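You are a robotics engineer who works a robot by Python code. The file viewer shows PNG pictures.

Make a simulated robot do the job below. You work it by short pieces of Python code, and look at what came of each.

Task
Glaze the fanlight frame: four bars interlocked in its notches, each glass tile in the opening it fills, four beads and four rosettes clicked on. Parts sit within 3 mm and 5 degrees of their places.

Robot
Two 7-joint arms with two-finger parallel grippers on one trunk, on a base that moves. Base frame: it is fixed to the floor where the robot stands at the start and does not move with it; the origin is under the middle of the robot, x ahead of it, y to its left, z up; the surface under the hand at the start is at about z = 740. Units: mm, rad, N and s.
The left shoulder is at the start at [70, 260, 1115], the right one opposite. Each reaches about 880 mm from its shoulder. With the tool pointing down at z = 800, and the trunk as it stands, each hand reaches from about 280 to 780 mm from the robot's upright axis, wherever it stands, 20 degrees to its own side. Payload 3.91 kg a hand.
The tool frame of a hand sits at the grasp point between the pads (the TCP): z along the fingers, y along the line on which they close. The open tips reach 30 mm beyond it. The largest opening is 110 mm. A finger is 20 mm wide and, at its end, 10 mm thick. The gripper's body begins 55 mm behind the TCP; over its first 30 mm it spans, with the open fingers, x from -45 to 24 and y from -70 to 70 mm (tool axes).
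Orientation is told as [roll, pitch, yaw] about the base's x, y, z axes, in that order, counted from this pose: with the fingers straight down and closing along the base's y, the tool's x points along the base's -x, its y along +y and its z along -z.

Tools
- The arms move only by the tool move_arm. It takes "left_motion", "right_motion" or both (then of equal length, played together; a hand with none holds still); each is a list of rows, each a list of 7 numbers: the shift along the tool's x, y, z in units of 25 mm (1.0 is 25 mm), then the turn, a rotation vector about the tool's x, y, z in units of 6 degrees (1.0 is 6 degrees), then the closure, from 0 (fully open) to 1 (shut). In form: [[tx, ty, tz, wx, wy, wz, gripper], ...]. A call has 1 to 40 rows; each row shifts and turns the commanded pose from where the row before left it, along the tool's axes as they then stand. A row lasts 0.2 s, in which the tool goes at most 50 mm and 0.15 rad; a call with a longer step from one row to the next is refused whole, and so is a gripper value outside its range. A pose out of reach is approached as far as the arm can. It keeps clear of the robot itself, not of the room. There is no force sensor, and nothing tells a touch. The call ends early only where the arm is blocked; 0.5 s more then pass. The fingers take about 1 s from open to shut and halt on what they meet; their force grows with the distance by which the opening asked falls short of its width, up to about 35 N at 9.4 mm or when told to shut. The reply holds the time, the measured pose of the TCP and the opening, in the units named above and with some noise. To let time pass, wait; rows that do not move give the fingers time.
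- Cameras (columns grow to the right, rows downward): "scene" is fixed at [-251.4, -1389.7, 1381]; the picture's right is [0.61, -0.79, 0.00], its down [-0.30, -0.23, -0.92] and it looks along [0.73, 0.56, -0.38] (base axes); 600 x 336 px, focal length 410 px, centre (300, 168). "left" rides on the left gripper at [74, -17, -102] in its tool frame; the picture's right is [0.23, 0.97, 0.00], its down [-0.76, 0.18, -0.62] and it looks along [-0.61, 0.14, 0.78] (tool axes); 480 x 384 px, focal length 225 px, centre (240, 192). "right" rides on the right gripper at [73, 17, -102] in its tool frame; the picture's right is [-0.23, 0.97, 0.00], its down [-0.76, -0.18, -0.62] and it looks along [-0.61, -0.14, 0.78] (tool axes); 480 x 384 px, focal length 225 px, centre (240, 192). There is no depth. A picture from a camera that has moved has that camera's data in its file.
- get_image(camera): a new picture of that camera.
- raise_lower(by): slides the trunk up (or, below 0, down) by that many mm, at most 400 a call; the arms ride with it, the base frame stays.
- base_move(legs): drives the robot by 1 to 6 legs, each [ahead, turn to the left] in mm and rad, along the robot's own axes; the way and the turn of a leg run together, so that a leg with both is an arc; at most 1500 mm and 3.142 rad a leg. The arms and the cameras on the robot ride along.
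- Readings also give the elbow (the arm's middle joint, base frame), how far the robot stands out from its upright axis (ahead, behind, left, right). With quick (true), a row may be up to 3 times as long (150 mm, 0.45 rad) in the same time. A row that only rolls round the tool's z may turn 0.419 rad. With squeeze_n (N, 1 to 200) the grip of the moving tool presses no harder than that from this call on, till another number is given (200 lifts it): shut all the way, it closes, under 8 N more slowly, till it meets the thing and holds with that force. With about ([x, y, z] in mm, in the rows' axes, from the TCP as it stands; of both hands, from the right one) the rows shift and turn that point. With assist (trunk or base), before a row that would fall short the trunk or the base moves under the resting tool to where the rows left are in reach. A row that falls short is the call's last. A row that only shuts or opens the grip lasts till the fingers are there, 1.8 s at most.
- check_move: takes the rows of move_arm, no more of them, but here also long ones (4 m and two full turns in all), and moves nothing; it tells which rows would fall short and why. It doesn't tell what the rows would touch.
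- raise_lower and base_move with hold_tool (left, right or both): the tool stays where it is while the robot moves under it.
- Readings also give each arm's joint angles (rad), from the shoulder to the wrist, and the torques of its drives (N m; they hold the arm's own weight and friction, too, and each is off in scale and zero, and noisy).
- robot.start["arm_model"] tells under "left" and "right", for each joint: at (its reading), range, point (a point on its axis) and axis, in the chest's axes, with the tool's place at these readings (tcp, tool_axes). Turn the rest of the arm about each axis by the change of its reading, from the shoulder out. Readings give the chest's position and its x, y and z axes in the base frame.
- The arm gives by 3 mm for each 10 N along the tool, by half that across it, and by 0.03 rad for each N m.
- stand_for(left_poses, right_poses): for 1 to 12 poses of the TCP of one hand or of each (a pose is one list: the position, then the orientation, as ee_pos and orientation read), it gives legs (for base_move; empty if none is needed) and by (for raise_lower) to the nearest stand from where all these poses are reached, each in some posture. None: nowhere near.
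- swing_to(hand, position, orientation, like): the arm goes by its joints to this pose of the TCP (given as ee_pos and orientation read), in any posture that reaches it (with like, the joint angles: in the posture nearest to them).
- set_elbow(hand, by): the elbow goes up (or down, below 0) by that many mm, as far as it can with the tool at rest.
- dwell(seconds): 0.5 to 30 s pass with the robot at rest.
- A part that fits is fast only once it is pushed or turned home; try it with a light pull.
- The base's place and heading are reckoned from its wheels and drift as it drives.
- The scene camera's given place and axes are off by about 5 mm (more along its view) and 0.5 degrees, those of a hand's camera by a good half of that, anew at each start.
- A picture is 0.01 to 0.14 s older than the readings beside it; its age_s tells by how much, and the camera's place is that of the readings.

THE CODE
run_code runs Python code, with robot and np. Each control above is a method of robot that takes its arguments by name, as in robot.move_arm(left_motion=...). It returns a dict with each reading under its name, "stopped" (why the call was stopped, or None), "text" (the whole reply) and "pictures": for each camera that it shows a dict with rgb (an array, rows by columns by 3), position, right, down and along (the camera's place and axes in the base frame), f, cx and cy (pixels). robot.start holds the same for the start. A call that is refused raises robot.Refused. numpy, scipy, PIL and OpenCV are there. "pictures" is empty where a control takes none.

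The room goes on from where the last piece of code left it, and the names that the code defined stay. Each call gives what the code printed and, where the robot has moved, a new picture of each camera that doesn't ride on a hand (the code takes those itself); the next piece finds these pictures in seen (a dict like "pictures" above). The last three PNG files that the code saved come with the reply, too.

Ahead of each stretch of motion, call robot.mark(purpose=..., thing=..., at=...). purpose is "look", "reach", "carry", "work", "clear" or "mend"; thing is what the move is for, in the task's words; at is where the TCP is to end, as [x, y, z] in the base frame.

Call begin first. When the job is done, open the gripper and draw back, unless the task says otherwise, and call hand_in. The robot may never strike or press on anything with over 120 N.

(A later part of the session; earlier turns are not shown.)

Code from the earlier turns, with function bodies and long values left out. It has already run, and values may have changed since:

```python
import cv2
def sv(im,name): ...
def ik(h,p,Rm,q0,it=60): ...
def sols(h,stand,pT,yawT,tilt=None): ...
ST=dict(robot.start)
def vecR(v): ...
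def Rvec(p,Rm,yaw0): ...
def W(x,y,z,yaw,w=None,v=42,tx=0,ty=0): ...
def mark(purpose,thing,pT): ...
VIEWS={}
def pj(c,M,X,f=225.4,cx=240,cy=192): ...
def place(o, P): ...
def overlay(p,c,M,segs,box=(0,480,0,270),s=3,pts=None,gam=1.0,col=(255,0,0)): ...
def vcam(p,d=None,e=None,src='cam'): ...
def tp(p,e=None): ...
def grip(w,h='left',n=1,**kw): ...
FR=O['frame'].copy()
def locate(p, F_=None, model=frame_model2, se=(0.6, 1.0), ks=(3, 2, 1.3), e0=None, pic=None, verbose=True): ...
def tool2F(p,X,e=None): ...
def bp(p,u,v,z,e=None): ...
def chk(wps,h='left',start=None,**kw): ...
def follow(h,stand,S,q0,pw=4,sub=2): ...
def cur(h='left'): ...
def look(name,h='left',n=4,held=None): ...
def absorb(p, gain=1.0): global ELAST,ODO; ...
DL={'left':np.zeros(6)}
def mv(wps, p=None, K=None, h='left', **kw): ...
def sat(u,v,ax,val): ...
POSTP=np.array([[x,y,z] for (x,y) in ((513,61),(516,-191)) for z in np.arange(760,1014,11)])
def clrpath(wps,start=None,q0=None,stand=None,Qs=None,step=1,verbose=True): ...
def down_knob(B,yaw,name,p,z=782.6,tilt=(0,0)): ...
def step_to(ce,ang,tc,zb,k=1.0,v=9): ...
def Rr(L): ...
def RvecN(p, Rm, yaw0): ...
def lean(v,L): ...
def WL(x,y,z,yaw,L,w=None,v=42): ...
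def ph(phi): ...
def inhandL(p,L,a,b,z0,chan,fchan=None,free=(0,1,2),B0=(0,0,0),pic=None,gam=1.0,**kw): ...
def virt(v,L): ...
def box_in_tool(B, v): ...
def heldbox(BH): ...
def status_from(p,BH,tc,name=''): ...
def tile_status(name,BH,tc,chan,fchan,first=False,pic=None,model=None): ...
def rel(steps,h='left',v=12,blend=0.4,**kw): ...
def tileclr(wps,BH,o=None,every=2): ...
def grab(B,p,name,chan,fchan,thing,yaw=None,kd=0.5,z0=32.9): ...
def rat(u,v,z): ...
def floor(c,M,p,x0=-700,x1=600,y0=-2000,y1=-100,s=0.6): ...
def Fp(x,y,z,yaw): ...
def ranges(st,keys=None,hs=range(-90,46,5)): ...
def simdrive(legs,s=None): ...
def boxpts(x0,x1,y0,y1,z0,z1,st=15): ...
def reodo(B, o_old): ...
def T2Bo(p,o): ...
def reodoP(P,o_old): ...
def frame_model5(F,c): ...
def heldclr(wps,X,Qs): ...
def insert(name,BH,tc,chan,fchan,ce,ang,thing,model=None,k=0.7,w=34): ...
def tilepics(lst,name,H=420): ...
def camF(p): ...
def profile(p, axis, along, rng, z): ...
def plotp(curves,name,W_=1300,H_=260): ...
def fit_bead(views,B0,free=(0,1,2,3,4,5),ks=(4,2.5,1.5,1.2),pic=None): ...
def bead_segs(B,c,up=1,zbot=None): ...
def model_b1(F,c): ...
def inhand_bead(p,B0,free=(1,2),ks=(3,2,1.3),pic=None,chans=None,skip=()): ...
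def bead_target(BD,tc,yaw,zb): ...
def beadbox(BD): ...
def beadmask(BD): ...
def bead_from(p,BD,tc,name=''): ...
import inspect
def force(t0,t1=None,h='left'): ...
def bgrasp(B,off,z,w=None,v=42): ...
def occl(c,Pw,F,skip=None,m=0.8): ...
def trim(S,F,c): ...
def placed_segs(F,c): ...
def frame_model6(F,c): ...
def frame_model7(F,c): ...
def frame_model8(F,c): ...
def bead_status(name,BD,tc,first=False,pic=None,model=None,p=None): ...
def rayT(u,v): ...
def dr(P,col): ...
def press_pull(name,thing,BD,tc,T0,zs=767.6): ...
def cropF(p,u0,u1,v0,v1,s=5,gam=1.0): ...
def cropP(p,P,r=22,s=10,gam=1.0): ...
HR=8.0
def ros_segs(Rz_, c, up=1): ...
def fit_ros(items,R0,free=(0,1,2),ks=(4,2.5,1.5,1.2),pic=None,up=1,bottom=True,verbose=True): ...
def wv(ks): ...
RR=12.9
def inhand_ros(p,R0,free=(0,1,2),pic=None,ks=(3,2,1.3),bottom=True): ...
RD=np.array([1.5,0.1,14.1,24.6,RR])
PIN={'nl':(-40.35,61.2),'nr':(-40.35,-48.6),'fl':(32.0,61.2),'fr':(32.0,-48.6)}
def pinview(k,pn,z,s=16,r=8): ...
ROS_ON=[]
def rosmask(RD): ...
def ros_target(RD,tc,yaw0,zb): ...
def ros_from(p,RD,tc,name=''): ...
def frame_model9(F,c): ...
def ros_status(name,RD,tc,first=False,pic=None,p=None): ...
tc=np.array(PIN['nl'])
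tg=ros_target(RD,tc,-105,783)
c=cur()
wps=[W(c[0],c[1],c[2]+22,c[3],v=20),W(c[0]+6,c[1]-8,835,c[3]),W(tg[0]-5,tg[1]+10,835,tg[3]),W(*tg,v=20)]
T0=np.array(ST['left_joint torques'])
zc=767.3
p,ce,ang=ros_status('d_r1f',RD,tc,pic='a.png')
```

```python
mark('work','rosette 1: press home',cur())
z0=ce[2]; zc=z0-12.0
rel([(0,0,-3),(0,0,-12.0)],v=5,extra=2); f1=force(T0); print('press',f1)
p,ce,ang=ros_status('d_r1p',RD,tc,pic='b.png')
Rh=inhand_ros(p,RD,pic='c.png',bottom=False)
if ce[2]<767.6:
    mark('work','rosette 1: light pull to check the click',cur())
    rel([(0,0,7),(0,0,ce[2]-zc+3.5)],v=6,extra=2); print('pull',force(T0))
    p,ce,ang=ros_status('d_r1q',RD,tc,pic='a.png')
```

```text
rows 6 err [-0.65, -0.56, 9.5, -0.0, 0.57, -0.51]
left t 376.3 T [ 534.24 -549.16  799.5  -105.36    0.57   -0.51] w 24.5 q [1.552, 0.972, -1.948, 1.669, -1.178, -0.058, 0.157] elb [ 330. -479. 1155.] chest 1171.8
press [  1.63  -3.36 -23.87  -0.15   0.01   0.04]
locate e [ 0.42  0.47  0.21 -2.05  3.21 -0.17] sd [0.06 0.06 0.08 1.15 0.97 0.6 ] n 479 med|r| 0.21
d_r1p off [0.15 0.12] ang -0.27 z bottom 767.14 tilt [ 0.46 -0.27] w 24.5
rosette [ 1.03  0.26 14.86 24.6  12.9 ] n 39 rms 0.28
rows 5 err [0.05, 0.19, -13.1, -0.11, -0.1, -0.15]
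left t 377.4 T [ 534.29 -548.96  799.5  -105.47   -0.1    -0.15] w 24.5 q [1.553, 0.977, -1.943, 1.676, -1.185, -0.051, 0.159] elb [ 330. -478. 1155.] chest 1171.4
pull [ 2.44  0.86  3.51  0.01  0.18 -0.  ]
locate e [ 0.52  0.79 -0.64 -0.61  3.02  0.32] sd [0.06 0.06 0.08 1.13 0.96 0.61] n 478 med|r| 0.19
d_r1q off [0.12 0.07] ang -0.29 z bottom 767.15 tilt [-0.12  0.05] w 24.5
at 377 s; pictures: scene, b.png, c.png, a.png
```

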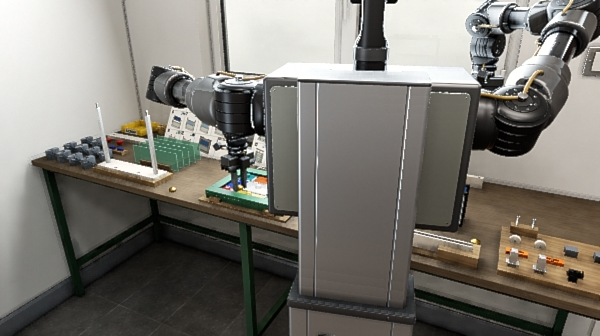

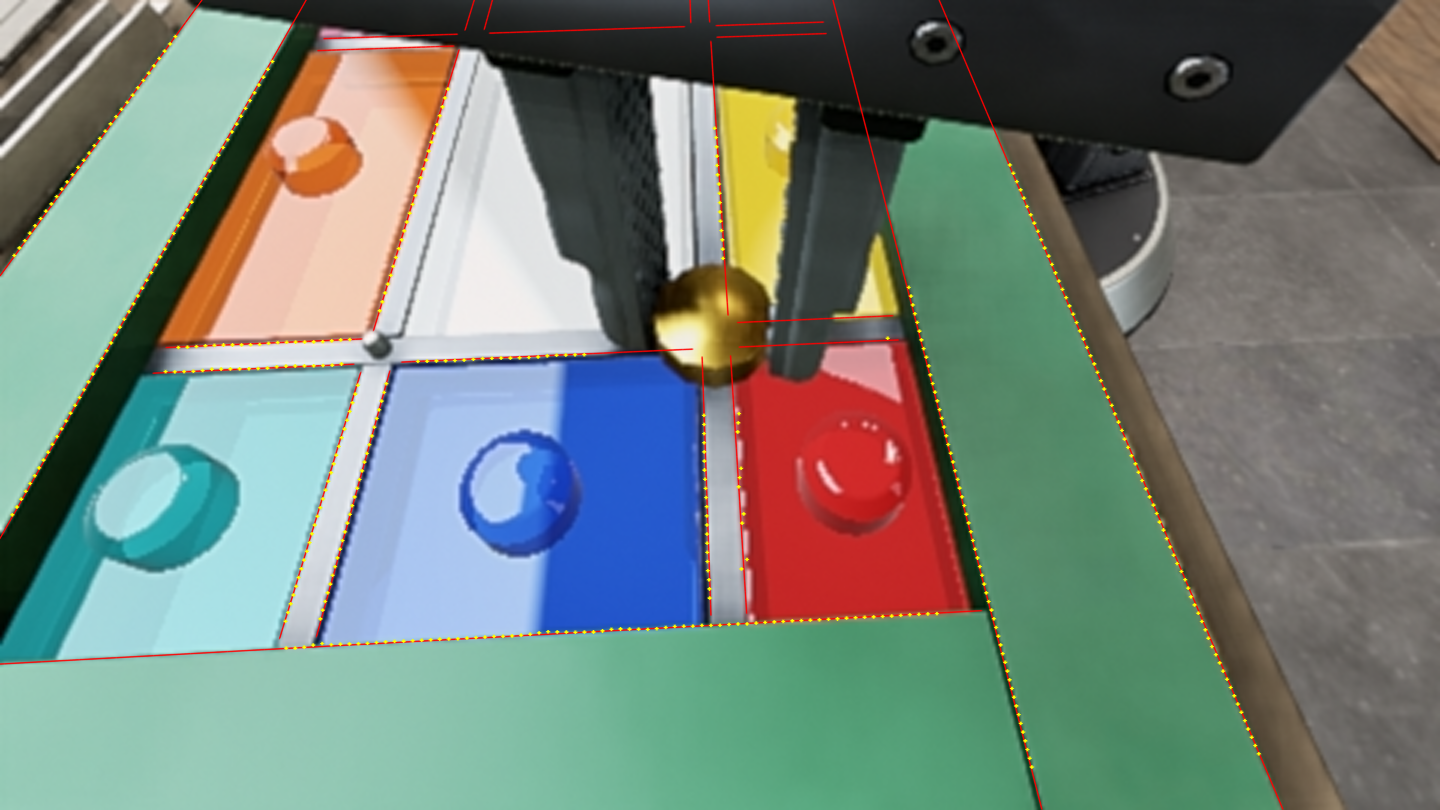

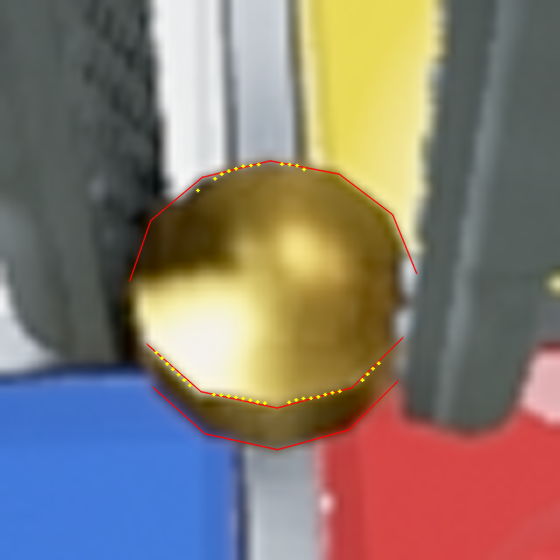

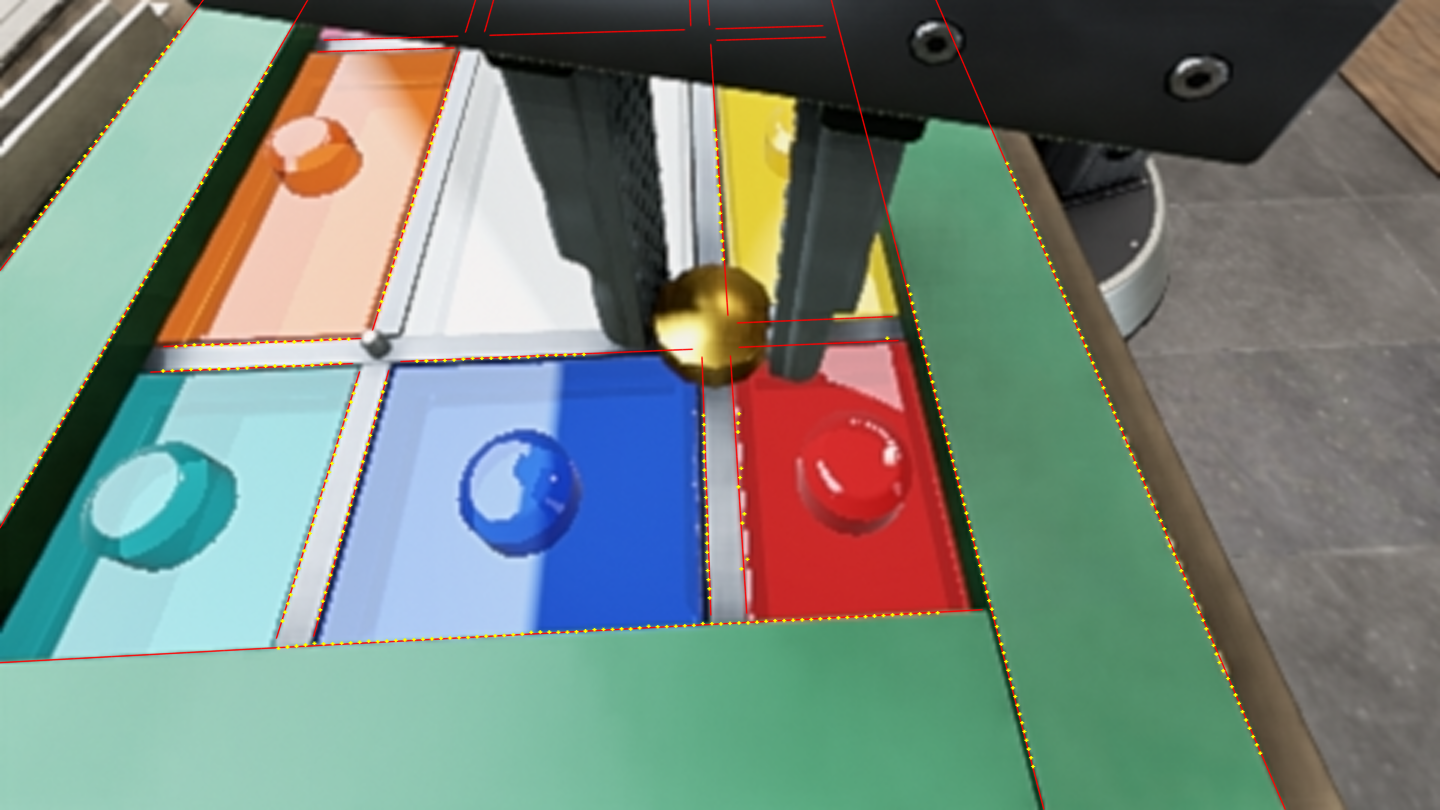

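```python
rel([(0,0,1.3)],v=4,extra=1); print('pull',force(T0))
p,ce,ang=ros_status('d_r1r',RD,tc); Rh=inhand_ros(p,RD,bottom=False)
c=cur(); R2=np.array([461.5,-303.0,0,746.2,RR])
wps=[W(c[0],c[1],c[2]+26,c[3],w=33,v=22),W(500,-470,845,-130,w=38),W(465,-330,830,-165),W(R2[0],R2[1],797,-167,v=20)]
clrpath(wps,Qs={'post':POSTP}); print(chk(wps+[W(R2[0],R2[1],771,-167)]))
```

```text
rows 3 err [0.26, 1.07, 2.0, 0.11, 0.01, -0.18]
left t 378.3 T [ 534.54 -547.89  802.8  -105.35    0.01   -0.18] w 24.5 q [1.56, 0.977, -1.941, 1.679, -1.192, -0.047, 0.162] elb [ 327. -478. 1155.] chest 1171.7
pull [ 0.67 -0.17 -1.51  0.05  0.17 -0.02]
locate e [ 0.03 -0.14  0.36 -1.09  2.62 -0.61] sd [0.07 0.07 0.09 1.16 0.98 0.61] n 477 med|r| 0.2
d_r1r off [0.36 0.39] ang -0.25 z bottom 771.29 tilt [-0.04  0.05] w 24.5
rosette [ 0.98  0.3  14.26 24.6  12.9 ] n 37 rms 0.34
bad [] maxq2 1.15 margin [1.28, 1.37, 0.55, 0.72, 0.2, 1.68, 1.21] wall 713
   {'post': [307, 101, 75, 83, 58]} end q [1.47, 1.03, -2.0, 0.76, -1.17, 0.33, -1.8] P [[306, -471, 1137], [472, -326, 1060], [461, -303, 987]]
(14, 'every row is in reach')
at 378 s; pictures: scene
```

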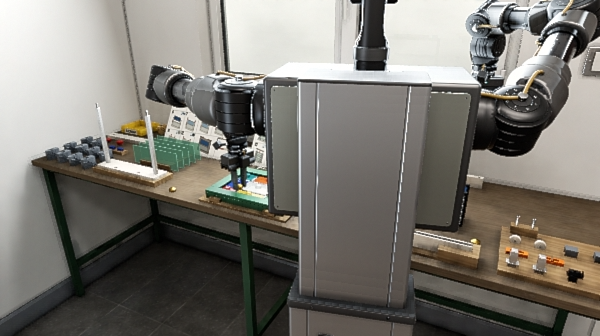

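```python
mark('mend','rosette 1: lift clear and press home again',cur())
RD[:2]=[1.2,0.2]
rel([(-0.2,-0.1,4.0)],v=5,extra=1)
p,ce,ang=ros_status('d_r1s',RD,tc); T0=np.array(ST['left_joint torques'])
if np.linalg.norm(ce[:2]-tc)<0.9:
    d=(tc-ce[:2])*0.6; zc=769.5
    rel([(d[0],d[1],-2),(d[0],d[1],zc-ce[2])],v=4,extra=1); print(force(T0))
    p,ce,ang=ros_status('d_r1t',RD,tc,pic='a.png')
```

```text
rows 3 err [-1.4, -0.54, 1.4, -0.11, -0.1, -0.15]
left t 379.1 T [ 532.95 -548.54  808.2  -105.47   -0.1    -0.15] w 24.5 q [1.571, 0.983, -1.937, 1.688, -1.204, -0.044, 0.166] elb [ 327. -483. 1157.] chest 1171.6
locate e [ 0.98 -0.03 -0.13 -1.18  2.63  1.05] sd [0.07 0.07 0.09 1.11 0.98 0.61] n 489 med|r| 0.2
d_r1s off [-0.12 -0.31] ang -0.28 z bottom 776.01 tilt [-0.06  0.01] w 24.5
rows 4 err [0.73, 0.13, 0.01, -0.0, -0.09, -0.1]
left t 380.1 T [ 533.75 -548.22  801.7  -105.47   -0.09   -0.1 ] w 24.5 q [1.553, 0.979, -1.939, 1.677, -1.189, -0.051, 0.159] elb [ 326. -480. 1156.] chest 1171.6
[-0.32 -0.27 -1.76  0.06 -0.1  -0.02]
locate e [ 0.37  0.08 -0.84 -0.7   3.46  0.93] sd [0.06 0.06 0.08 1.14 0.97 0.61] n 479 med|r| 0.19
d_r1t off [-0.4  -0.09] ang -0.27 z bottom 768.36 tilt [-0.05  0.07] w 24.5
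at 380 s; pictures: scene, a.png
```

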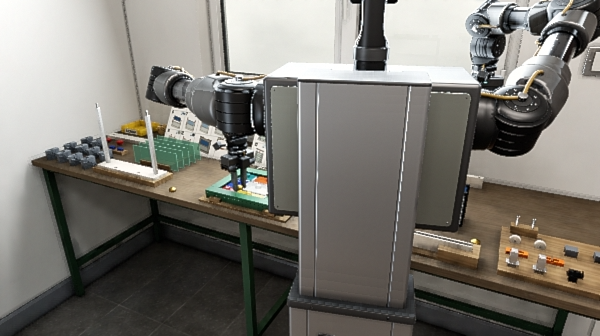

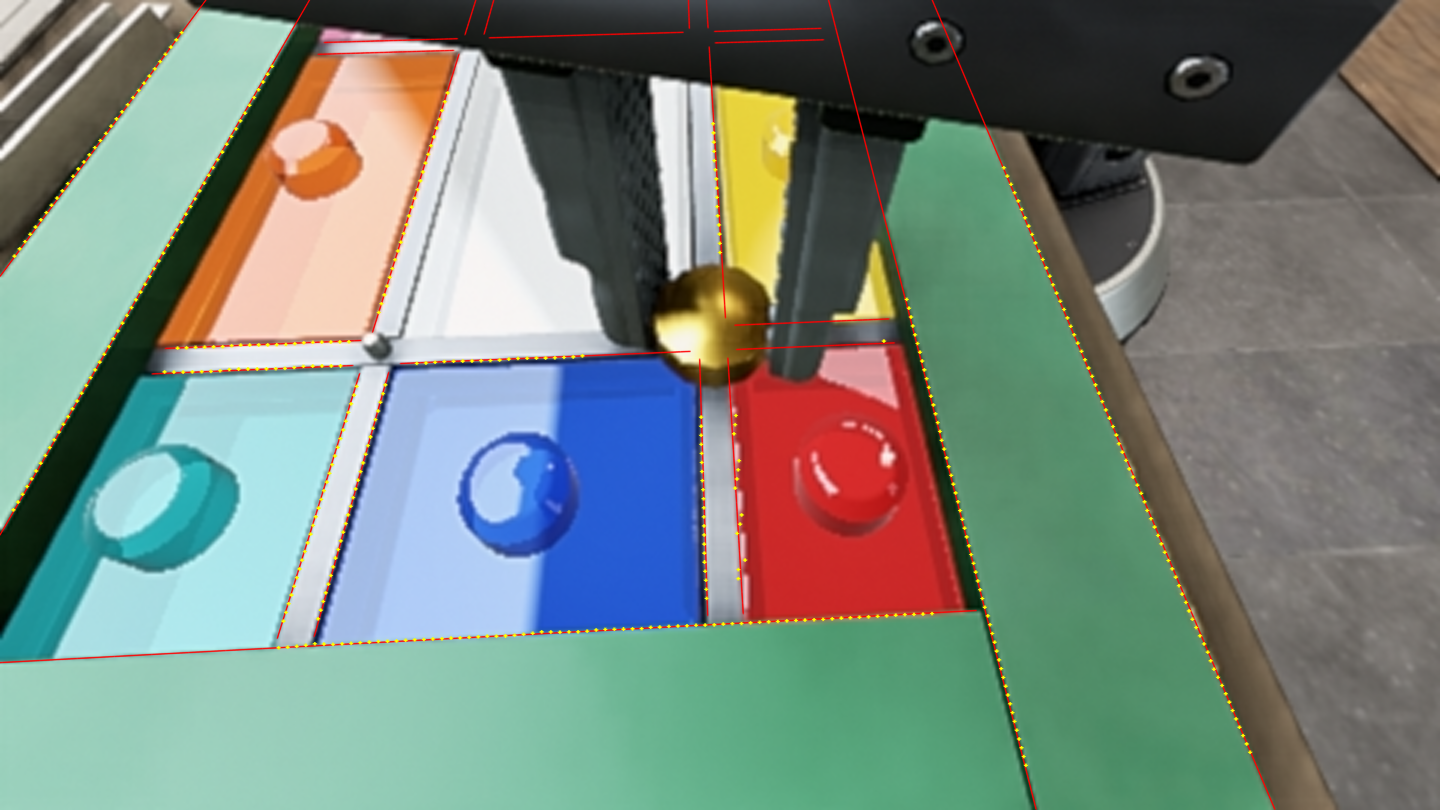

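```python
mark('work','rosette 1: press home',cur())
rel([(0.2,0,-4),(0.2,0,-11.0)],v=5,extra=2); print('press',force(T0))
p,ce,ang=ros_status('d_r1u',RD,tc)
if ce[2]<767.6:
    mark('work','rosette 1: light pull to check the click',cur())
    rel([(0,0,7),(0,0,11.8)],v=5,extra=2); print('pull',force(T0))
    p,ce,ang=ros_status('d_r1v',RD,tc,pic='a.png'); Rh=inhand_ros(p,RD,bottom=False)
```

```text
rows 5 err [0.21, 0.41, 7.4, 0.11, 0.42, -0.41]
left t 381.1 T [ 534.15 -547.8   798.1  -105.36    0.42   -0.41] w 24.5 q [1.545, 0.976, -1.936, 1.672, -1.183, -0.061, 0.159] elb [ 325. -479. 1150.] chest 1171.3
press [ -2.17  -3.64 -22.44  -0.12  -0.16   0.02]
locate e [ 0.49 -0.45  0.81 -1.42  3.16 -0.08] sd [0.06 0.06 0.08 1.14 0.96 0.6 ] n 478 med|r| 0.19
d_r1u off [ 0.16 -0.2 ] ang -0.26 z bottom 767.10 tilt [ 0.39 -0.25] w 24.5
rows 6 err [0.05, 0.19, -11.7, -0.06, 0.08, -0.14]
left t 382.4 T [ 534.2  -547.61  798.2  -105.41    0.08   -0.14] w 24.5 q [1.548, 0.981, -1.932, 1.681, -1.19, -0.056, 0.161] elb [ 324. -481. 1153.] chest 1171.1
pull [-2.17  0.54  4.95  0.04  0.03 -0.04]
locate e [ 0.42  0.22  0.73 -1.91  1.99 -0.53] sd [0.06 0.06 0.08 1.14 0.96 0.6 ] n 479 med|r| 0.19
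d_r1v off [ 0.14 -0.24] ang -0.31 z bottom 767.14 tilt [-0.05 -0.05] w 24.5
rosette [ 0.98  0.26 14.44 24.6  12.9 ] n 38 rms 0.33
at 382 s; pictures: scene, a.png
```

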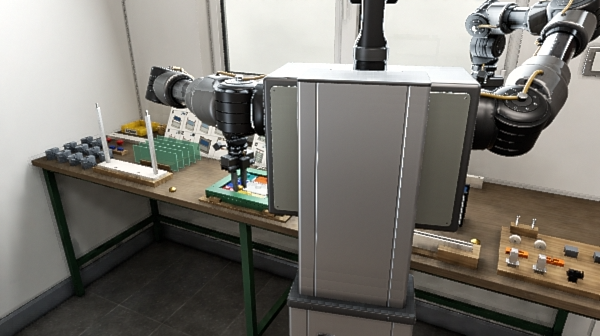

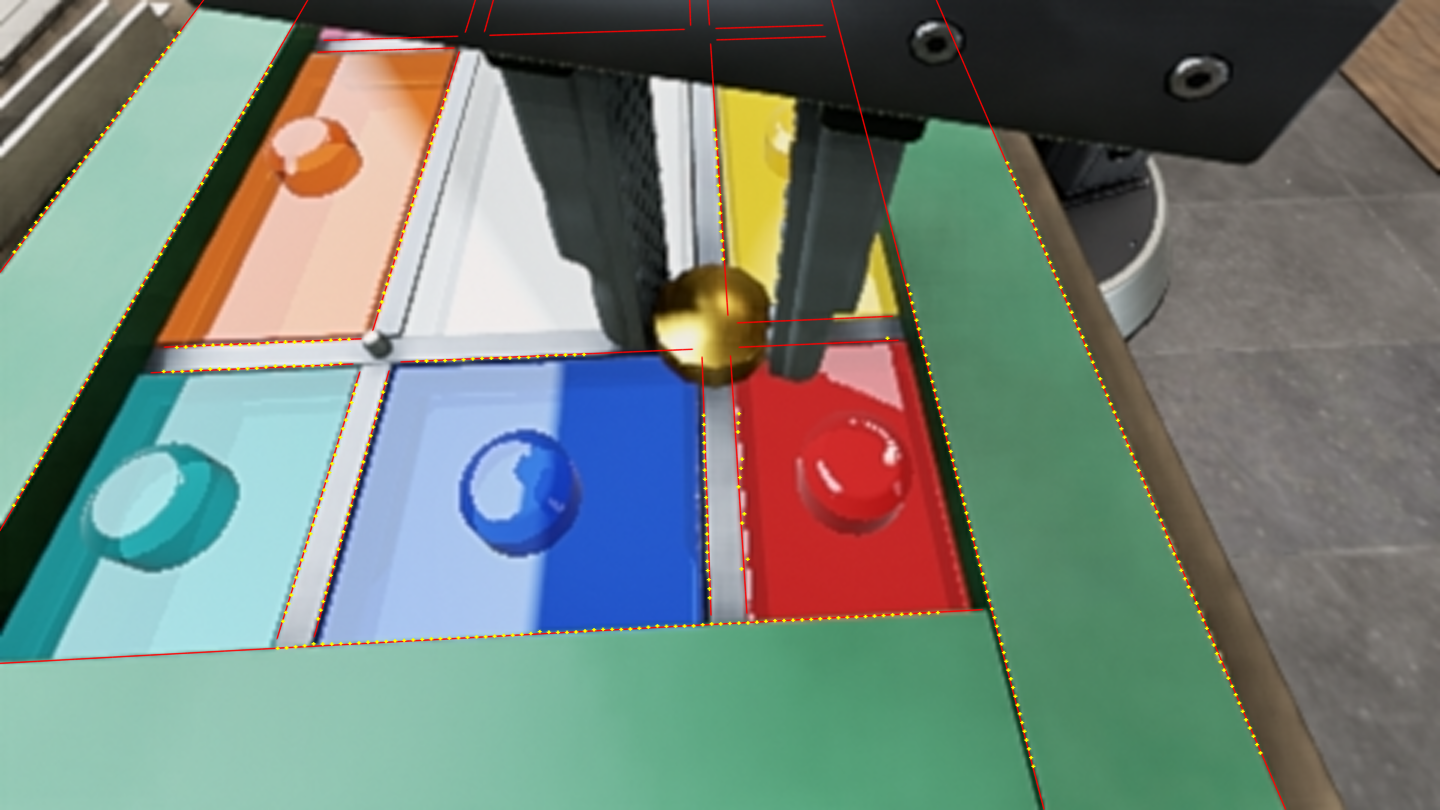

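```python
ROS_ON.append('nl'); c=cur()
mark('clear','rosette 1',np.r_[c[0],c[1],c[2]+26])
grip(33)
mark('reach','rosette 2',np.r_[R2[:2],771])
DL['left']=np.array([2.,0,0,0,0,0])*0
wps=[W(c[0],c[1],c[2]+28,c[3],w=33,v=22),W(505,-480,845,-130,w=38),W(466,-325,828,-165),W(R2[0]+2,R2[1],797,-167,v=20)]
r=mv(wps,extra=1)
p=look('d_r2'); print(tp(p))
def find_ros(name,R0,pic='a.png'):
    p=VIEWS[name]; c,M=vcam(p,None,p.get('e'),'avg'); im=p['rgb']; y=im[...,0]*0.7+im[...,1]*0.3-im[...,2]
    uv=pj(c,M,np.array([[R0[0],R0[1],746.2]]),p['f'],p['cx'],p['cy'])[0]
    vv,uu=np.mgrid[:384,:480]; m=((y>62)&(np.hypot(uu+.5-uv[0],vv+.5-uv[1])<45)).astype(np.uint8)
    m=cv2.morphologyEx(m,cv2.MORPH_CLOSE,np.ones((5,5),np.uint8)); n,lab,stt,cen=cv2.connectedComponentsWithStats(m); i=1+np.argmax(stt[1:,4])
    P=bp(p,cen[i][0]+.5,cen[i][1]+.5,746.2); print('blob',P,stt[i,4])
    res=[fit_ros([(p,c,M)],[P[0],P[1],ph0,746.2,RR],ks=(4,2.5,1.5,1.2),verbose=False) for ph0 in (0,10,20)]
    R=min(res,key=lambda t:t[1])[0]; R[2]=(R[2]+15)%30-15
    return fit_ros([(p,c,M)],R,ks=(1.5,1.2),pic=pic)[0]
Ra=find_ros('d_r2',R2); Rb,_=fit_ros(wv(['d_r2']),Ra,free=(0,1,2,3),ks=(1.5,1.2))
sv(overlay(p,*vcam(p,None,None,'avg'),[]),'b.png')
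```

```text
left t 383.2 T [ 532.78 -548.4   802.   -105.41   -0.03   -0.11] w 32.6 q [1.552, 0.983, -1.93, 1.682, -1.194, -0.052, 0.162] elb [ 328. -481. 1157.] chest 1169.7
rows 14 err [-0.2, -1.96, 0.4, 0.11, -0.26, 0.12]
left t 386.2 T [ 463.3  -304.96  797.4  -166.89   -0.26    0.12] w 37.5 q [1.543, 1.014, -2.187, 0.806, -1.073, 0.415, -1.702] elb [ 310. -471. 1150.] chest 1172.2
[ 462.89 -305.01  798.23 -166.91   -0.27    0.17]
blob [ 461.46 -303.13  746.2 ] 763
rosette [ 462.25 -303.81  -11.02  746.2    12.9 ] n 94 rms 0.21
rosette [ 462.85 -303.55  -12.87  747.53   12.9 ] n 100 rms 0.17
at 386 s; pictures: scene, a.png, b.png
```

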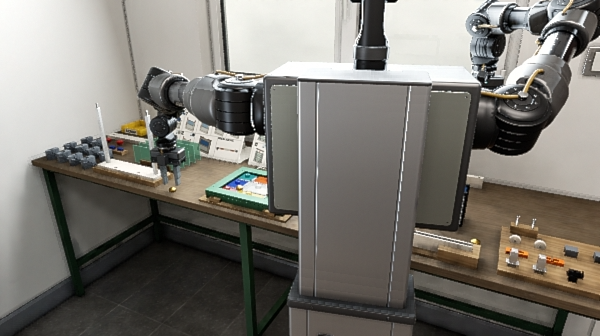

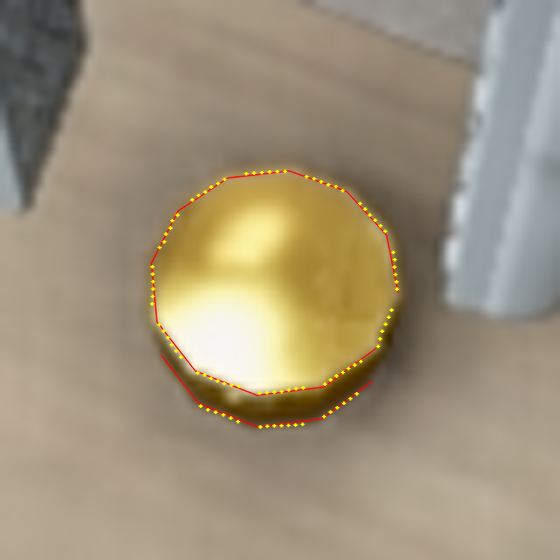

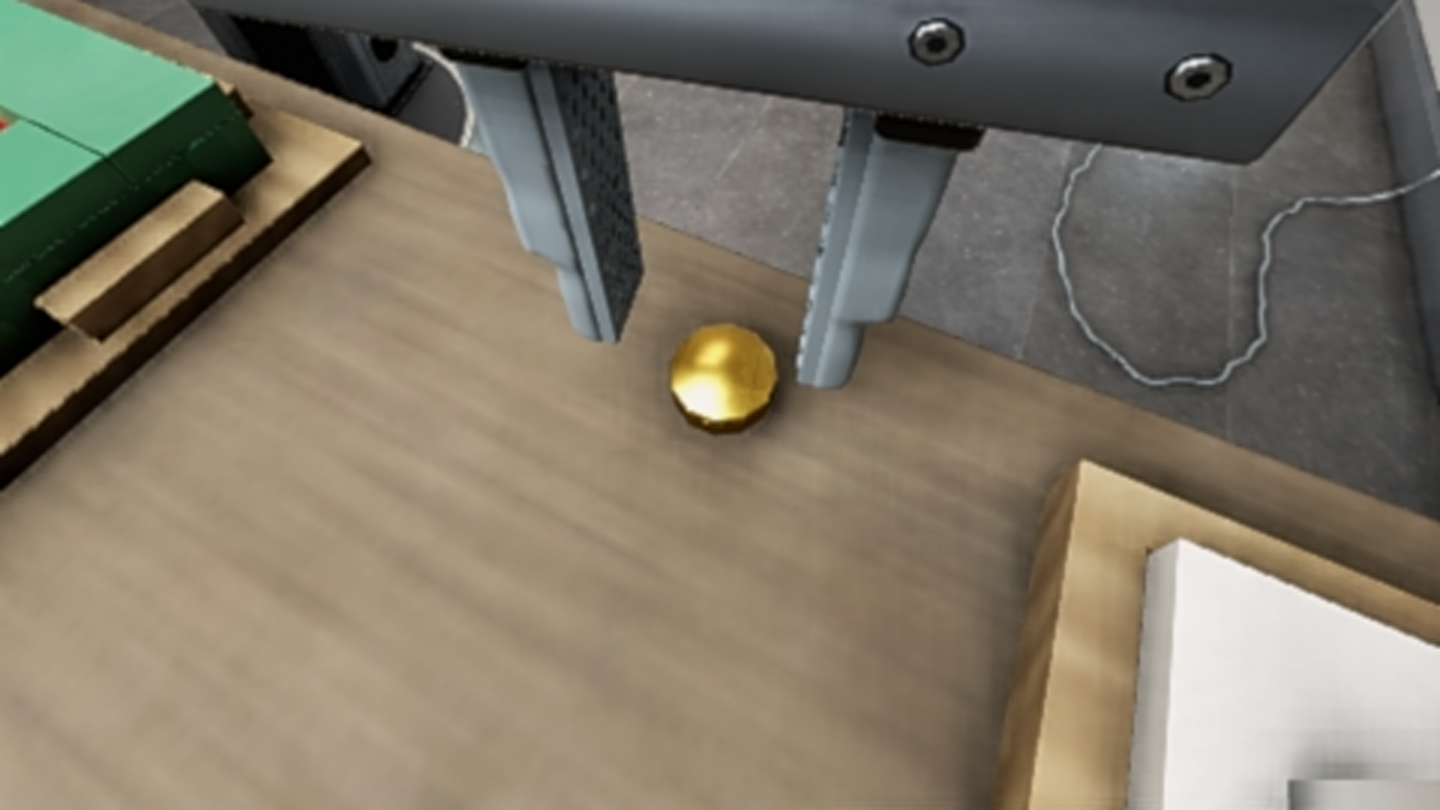

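```python
def pick_ros(name,Ra,yaw0,p0,zt=771.5):
    yaw=Ra[2]+15; yaw+=30*round((yaw0-yaw)/30)
    r=mv([W(Ra[0],Ra[1],784,yaw,v=12),W(Ra[0],Ra[1],zt,yaw,v=10)],p=p0,extra=1)
    p=look(name+'b'); v=tp(p); print(v)
    Rb,_=fit_ros(wv([name+'b']),Ra,free=(0,1,2),ks=(4,2.5,1.5,1.2),pic='a.png')
    Rc,_=fit_ros(wv([name+'b']),Rb,free=(0,1,2,3),ks=(1.5,1.2))
    d=(Rc[:2]-v[:2])@vecR(v)[:2,:2]; dep=0.5*(2*v[2]-Rb[3]-Rc[3]); print('in tool',d,v[2]-Rb[3],v[2]-Rc[3])
    if np.abs(d).max()<3.5 and 23.3<dep<25.9:
        grip(0); p=look(name+'c')
        RD=inhand_ros(p,[d[0],0.2,15,dep,RR],pic='b.png'); R2_=inhand_ros(p,RD,free=(0,1,2,3),ks=(1.5,1.2)); return RD,R2_
    return None,(d,dep)
Ra[:3]=[462.5,-303.7,-12]
RDa,RDb=pick_ros('d_r2',Ra,-175,VIEWS['d_r2'],zt=771.9)
```

```text
rows 6 err [2.23, -0.88, -1.6, 0.26, -0.06, -0.0]
left t 387.5 T [ 464.73 -304.58  770.3  -176.74   -0.06   -0.  ] w 37.5 q [1.461, 0.99, -2.155, 0.749, -1.028, 0.431, -1.878] elb [ 317. -482. 1128.] chest 1167.8
[ 464.48 -303.76  770.06 -176.73   -0.03   -0.08]
rosette [ 463.48 -303.23  -12.22  746.2    12.9 ] n 94 rms 0.27
rosette [ 463.82 -303.13  -12.28  746.81   12.9 ] n 94 rms 0.25
in tool [-0.62 -0.67] 23.857308029482283 23.244216000056554
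left t 388.3 T [ 463.53 -303.16  770.1  -176.74   -0.06   -0.  ] w 24.6 q [1.463, 0.99, -2.155, 0.747, -1.03, 0.433, -1.878] elb [ 317. -482. 1128.] chest 1167.8
rosette [-0.63  0.13 15.48 23.55 12.9 ] n 79 rms 0.29
rosette [-0.94  0.22 15.26 24.12 12.9 ] n 80 rms 0.27
at 388 s; pictures: scene, a.png, b.png
```

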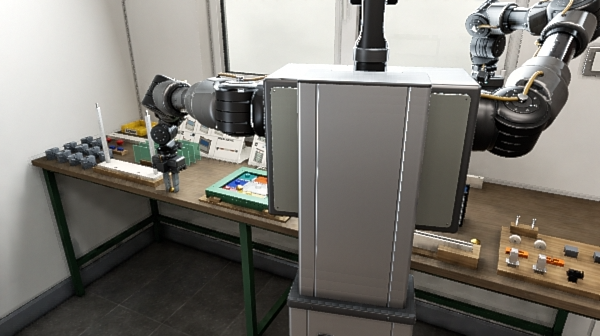

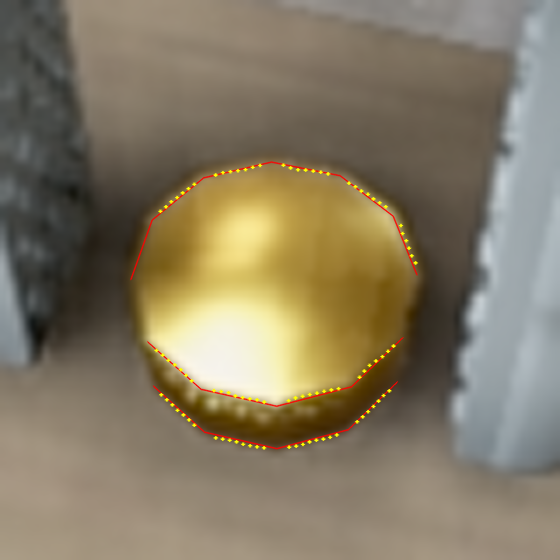

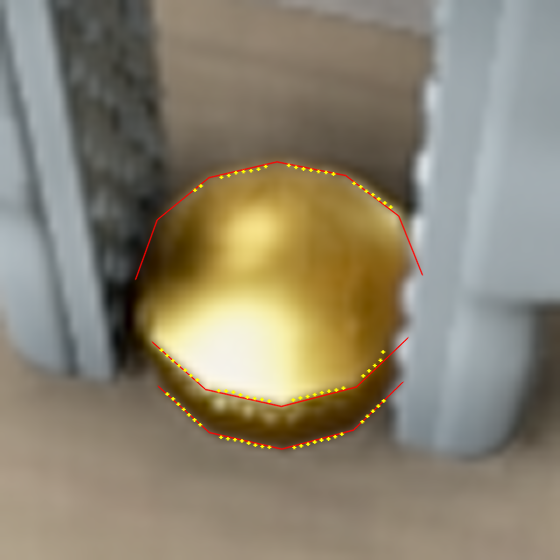

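```python
RD=np.array([-0.94,0.2,15.3,24.1,RR])
tc=np.array(PIN['nr']); tg=ros_target(RD,tc,-165,783); print(tg); c=cur()
mark('carry','rosette 2',ros_target(RD,tc,-165,766.7))
wps=[W(c[0],c[1],c[2]+22,c[3],v=20),W(c[0]+4,c[1]-25,838,c[3]+2),W(tg[0]-4,tg[1]+22,838,tg[3]),W(*tg,v=20)]
clrpath(wps,Qs={'post':POSTP})
r=mv(wps,extra=1)
p,ce,ang=ros_status('d_r2d',RD,tc,first=True,pic='a.png')
Rh=inhand_ros(p,RD,pic='b.png',bottom=False)
```

```text
[ 537.27 -656.05  815.1  -163.92]
bad [] maxq2 1.15 margin [1.24, 1.2, 0.49, 0.57, 0.19, 1.63, 1.05] wall 713
   {'post': [300, 97, 74, 82, 64]} end q [1.67, 0.8, -2.07, 1.93, -1.15, -0.09, -0.45] P [[384, -509, 1180], [542, -652, 1082], [537, -656, 1005]]
rows 15 err [0.29, -1.35, -1.6, 0.13, -0.06, -0.2]
left t 391.4 T [ 537.55 -657.4   813.5  -163.8    -0.06   -0.2 ] w 0.0 q [1.602, 0.82, -1.977, 1.929, -1.201, -0.113, -0.466] elb [ 383. -508. 1168.] chest 1170.3
locate e [ 2.68  0.19 -0.28 -0.56  0.04 -0.6 ] sd [0.09 0.06 0.07 0.63 0.86 0.51] n 436 med|r| 0.11
d_r2d off [ 2.95 -1.22] ang 0.14 z bottom 781.68 tilt [-0.03 -0.15] w 0.0
numpy/_core/fromnumeric.py:3860: RuntimeWarning: Mean of empty slice.
  return _methods._mean(a, axis=axis, dtype=dtype,
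numpy/_core/_methods.py:144: RuntimeWarning: invalid value encountered in scalar divide
  ret = ret.dtype.type(ret / rcount)
rosette [-0.94  0.2  15.3  24.1  12.9 ] n 0 rms nan
at 391 s; pictures: scene, a.png, b.png
```

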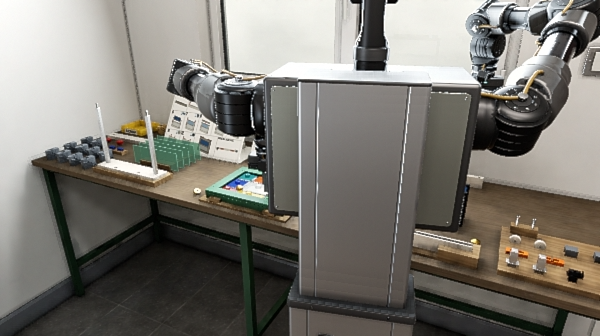

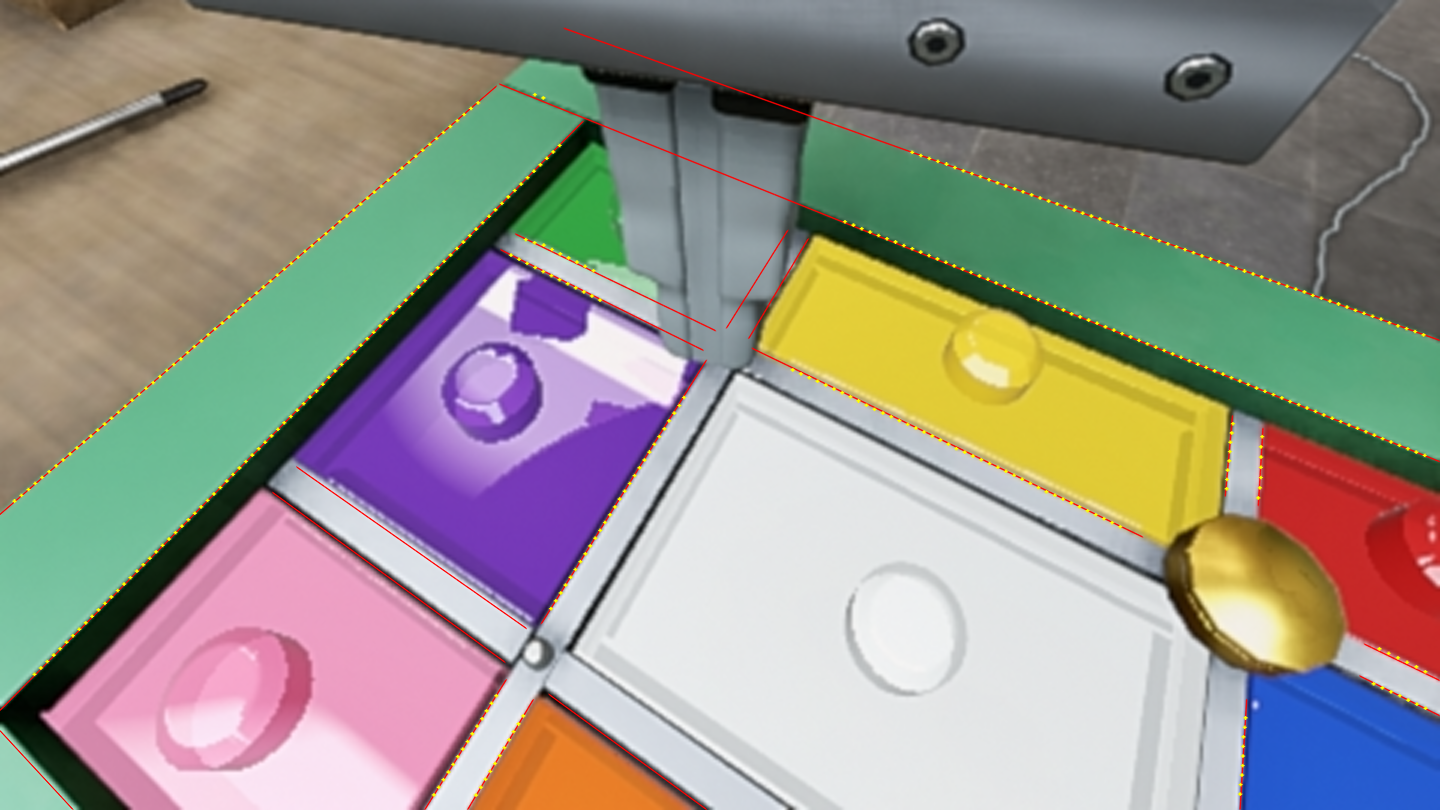

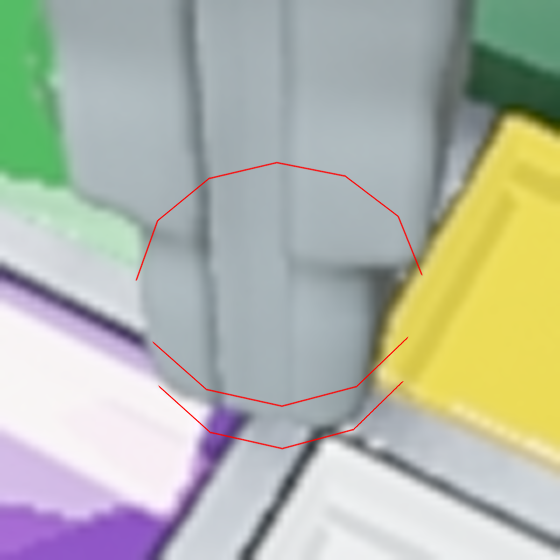

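```python
ps=[robot.get_image(camera='scene')['pictures']['scene'] for i in range(6)]
im=np.mean([np.asarray(q['rgb'],float) for q in ps],0)
sv(cv2.resize(im[160:220,160:260].astype(np.uint8),None,fx=14,fy=14,interpolation=cv2.INTER_CUBIC),'a.png')
sv(cv2.resize(np.clip(VIEWS['d_r2d']['rgb'],0,255).astype(np.uint8)[::-1,::-1],None,fx=2.5,fy=2.5,interpolation=cv2.INTER_CUBIC),'b.png')
q=robot.get_image(camera='right')['pictures']['right']; sv(cv2.resize(np.asarray(q['rgb']).astype(np.uint8),None,fx=2,fy=2,interpolation=cv2.INTER_CUBIC),'c.png')
```

```text
at 391 s; pictures: a.png, b.png, c.png
```

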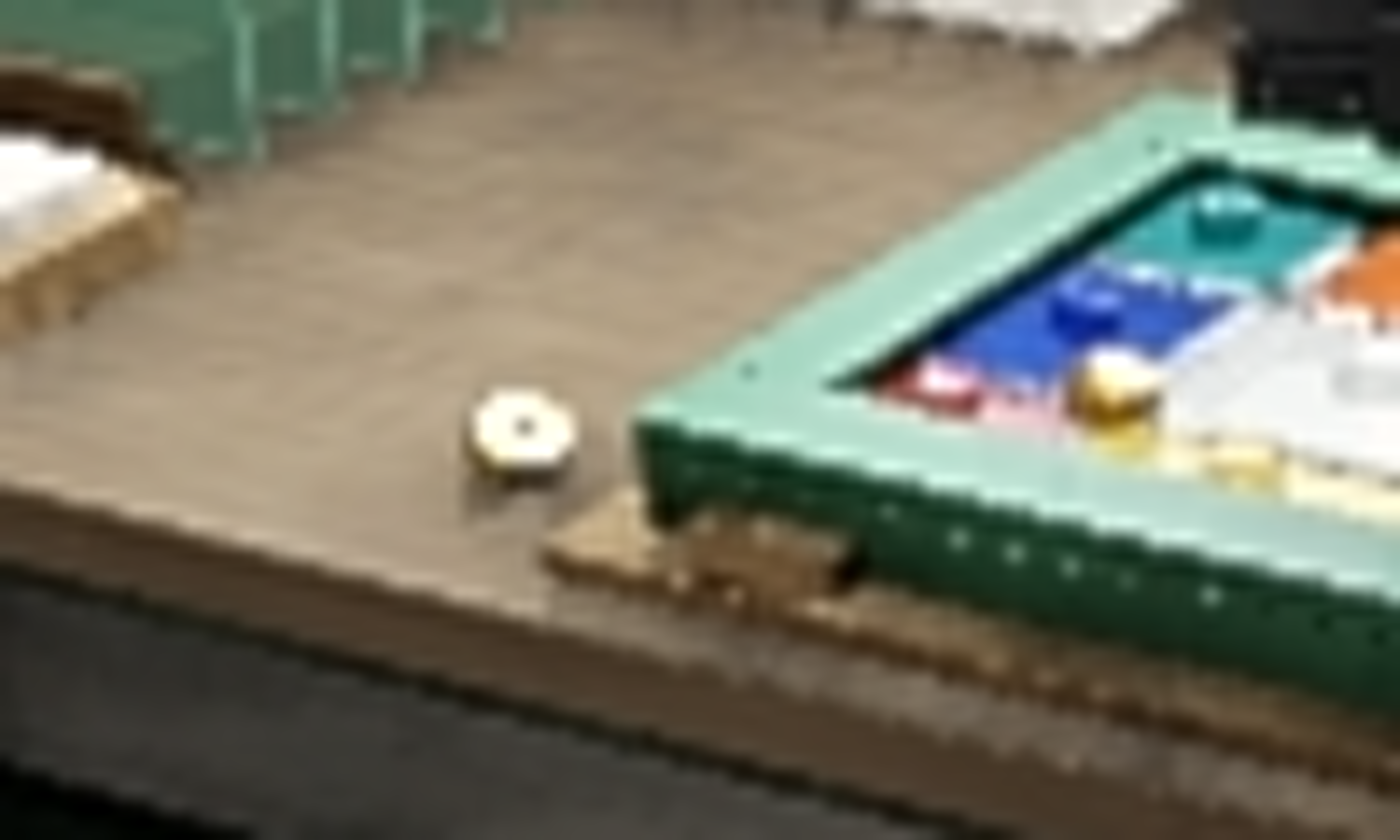

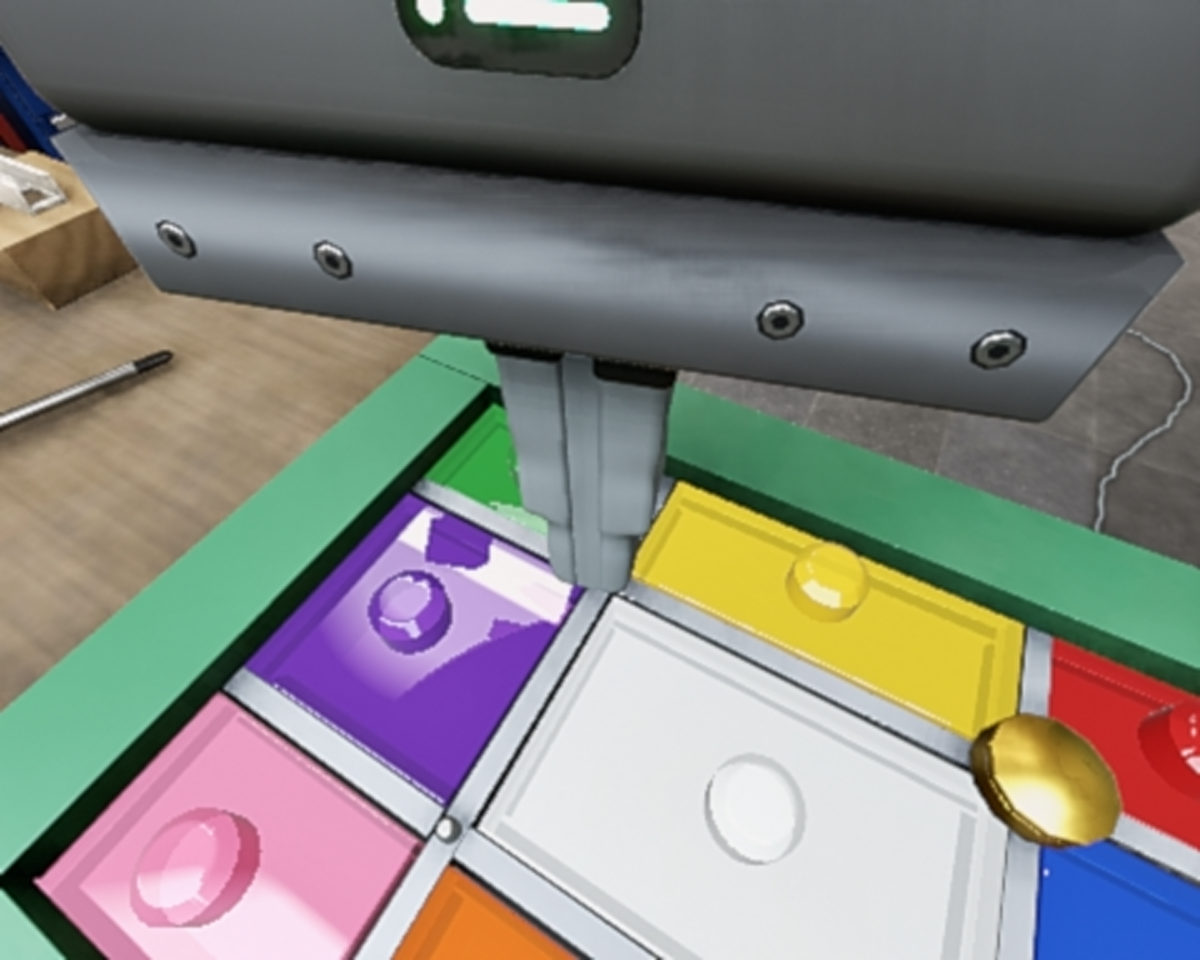

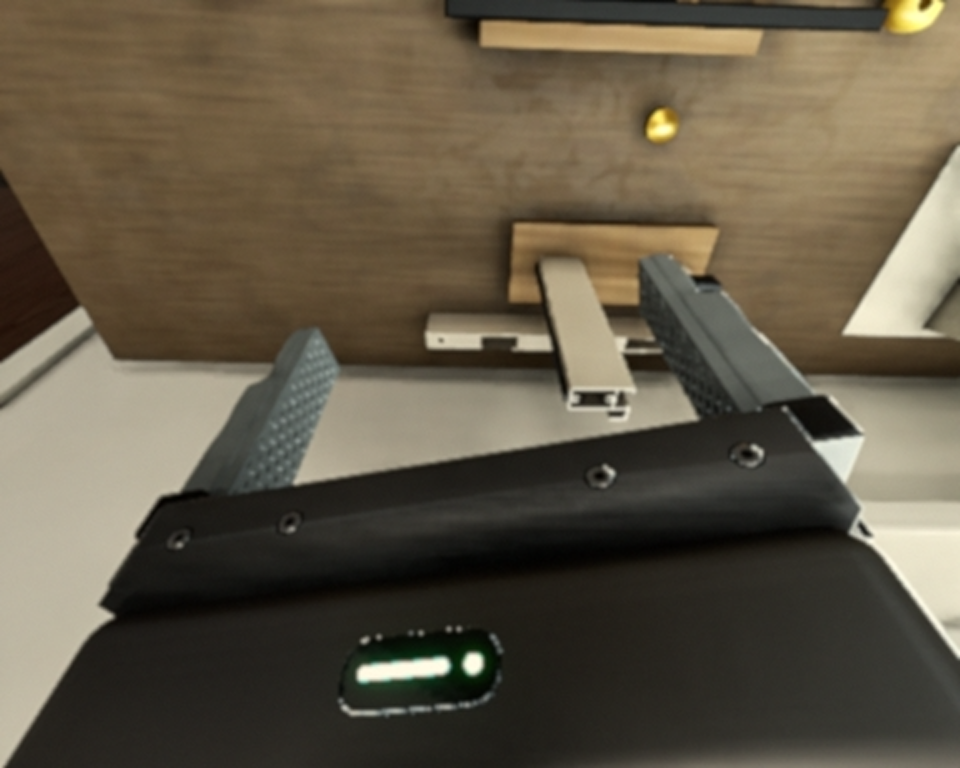

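```python
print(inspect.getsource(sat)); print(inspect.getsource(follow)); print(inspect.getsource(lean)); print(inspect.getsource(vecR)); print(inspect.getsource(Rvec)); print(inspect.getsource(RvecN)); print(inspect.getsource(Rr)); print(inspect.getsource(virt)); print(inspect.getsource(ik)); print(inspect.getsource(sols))
for nm,(u,v,z) in {'dropped':(160+525/14,160+428/14,749),'on pin':(160+1115/14,160+378/14,775.5),'corner':(160+638/14,160+420/14,777.7)}.items(): print(nm,sat(u,v,z))
print(place(FR[:3],[*PIN['nl'],775]),place(FR[:3],[-113.3,149.8,777.7]))
```

```text
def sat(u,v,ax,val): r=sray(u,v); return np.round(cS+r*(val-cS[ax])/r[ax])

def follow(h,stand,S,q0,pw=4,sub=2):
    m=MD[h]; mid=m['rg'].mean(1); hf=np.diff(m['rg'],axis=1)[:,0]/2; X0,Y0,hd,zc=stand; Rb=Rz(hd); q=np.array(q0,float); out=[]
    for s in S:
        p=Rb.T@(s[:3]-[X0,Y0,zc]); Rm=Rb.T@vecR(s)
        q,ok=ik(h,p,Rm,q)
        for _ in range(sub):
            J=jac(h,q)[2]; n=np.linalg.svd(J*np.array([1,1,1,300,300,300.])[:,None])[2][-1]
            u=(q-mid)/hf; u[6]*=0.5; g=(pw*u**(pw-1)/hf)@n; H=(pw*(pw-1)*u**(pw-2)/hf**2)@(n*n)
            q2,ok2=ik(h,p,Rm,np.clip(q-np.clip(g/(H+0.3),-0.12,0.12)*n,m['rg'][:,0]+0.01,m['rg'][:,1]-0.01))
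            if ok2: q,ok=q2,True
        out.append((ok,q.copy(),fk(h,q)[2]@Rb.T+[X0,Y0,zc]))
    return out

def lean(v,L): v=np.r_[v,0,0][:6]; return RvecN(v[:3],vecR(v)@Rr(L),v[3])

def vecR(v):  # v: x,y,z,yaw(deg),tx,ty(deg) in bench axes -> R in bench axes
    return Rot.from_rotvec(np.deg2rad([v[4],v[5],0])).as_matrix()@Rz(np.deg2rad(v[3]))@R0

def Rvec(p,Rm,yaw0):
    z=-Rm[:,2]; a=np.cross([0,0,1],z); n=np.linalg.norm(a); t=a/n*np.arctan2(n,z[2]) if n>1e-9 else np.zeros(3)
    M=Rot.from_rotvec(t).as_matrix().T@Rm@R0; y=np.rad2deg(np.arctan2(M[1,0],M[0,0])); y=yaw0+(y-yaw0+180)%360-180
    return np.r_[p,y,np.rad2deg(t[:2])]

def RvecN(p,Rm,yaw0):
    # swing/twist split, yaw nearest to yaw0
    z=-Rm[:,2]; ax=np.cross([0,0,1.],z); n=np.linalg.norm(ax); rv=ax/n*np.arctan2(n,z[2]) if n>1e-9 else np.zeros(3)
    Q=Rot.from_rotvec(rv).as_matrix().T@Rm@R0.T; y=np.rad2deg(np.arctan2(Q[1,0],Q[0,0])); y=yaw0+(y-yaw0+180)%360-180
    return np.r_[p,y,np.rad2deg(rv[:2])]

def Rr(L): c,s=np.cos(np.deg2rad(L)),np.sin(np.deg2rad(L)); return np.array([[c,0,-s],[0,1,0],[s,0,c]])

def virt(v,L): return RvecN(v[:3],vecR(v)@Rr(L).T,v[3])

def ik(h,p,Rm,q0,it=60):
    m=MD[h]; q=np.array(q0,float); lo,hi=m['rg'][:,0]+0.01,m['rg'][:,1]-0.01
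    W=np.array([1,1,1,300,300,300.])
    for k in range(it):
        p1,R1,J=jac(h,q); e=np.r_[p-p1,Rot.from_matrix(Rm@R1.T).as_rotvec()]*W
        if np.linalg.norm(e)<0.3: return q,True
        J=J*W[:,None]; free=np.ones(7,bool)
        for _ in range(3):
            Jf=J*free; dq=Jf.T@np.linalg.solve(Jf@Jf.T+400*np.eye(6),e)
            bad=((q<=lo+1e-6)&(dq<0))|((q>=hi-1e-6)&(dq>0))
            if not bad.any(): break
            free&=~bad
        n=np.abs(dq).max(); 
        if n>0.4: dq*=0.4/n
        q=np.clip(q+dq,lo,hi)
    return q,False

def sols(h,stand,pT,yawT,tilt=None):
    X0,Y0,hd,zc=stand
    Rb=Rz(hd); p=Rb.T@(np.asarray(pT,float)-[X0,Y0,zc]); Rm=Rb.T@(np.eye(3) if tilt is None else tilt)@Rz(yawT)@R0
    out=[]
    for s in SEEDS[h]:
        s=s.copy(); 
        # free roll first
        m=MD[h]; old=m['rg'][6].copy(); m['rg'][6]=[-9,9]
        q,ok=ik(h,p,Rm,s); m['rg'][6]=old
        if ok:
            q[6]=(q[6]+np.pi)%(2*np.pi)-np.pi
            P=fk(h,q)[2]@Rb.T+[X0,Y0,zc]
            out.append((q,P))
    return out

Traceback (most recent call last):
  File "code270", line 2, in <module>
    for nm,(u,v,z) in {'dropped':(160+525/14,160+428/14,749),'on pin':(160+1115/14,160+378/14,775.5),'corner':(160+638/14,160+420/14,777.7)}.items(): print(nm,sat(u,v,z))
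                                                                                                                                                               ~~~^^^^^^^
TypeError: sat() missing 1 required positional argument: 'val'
at 391 s; pictures: none, as the robot has not moved
```

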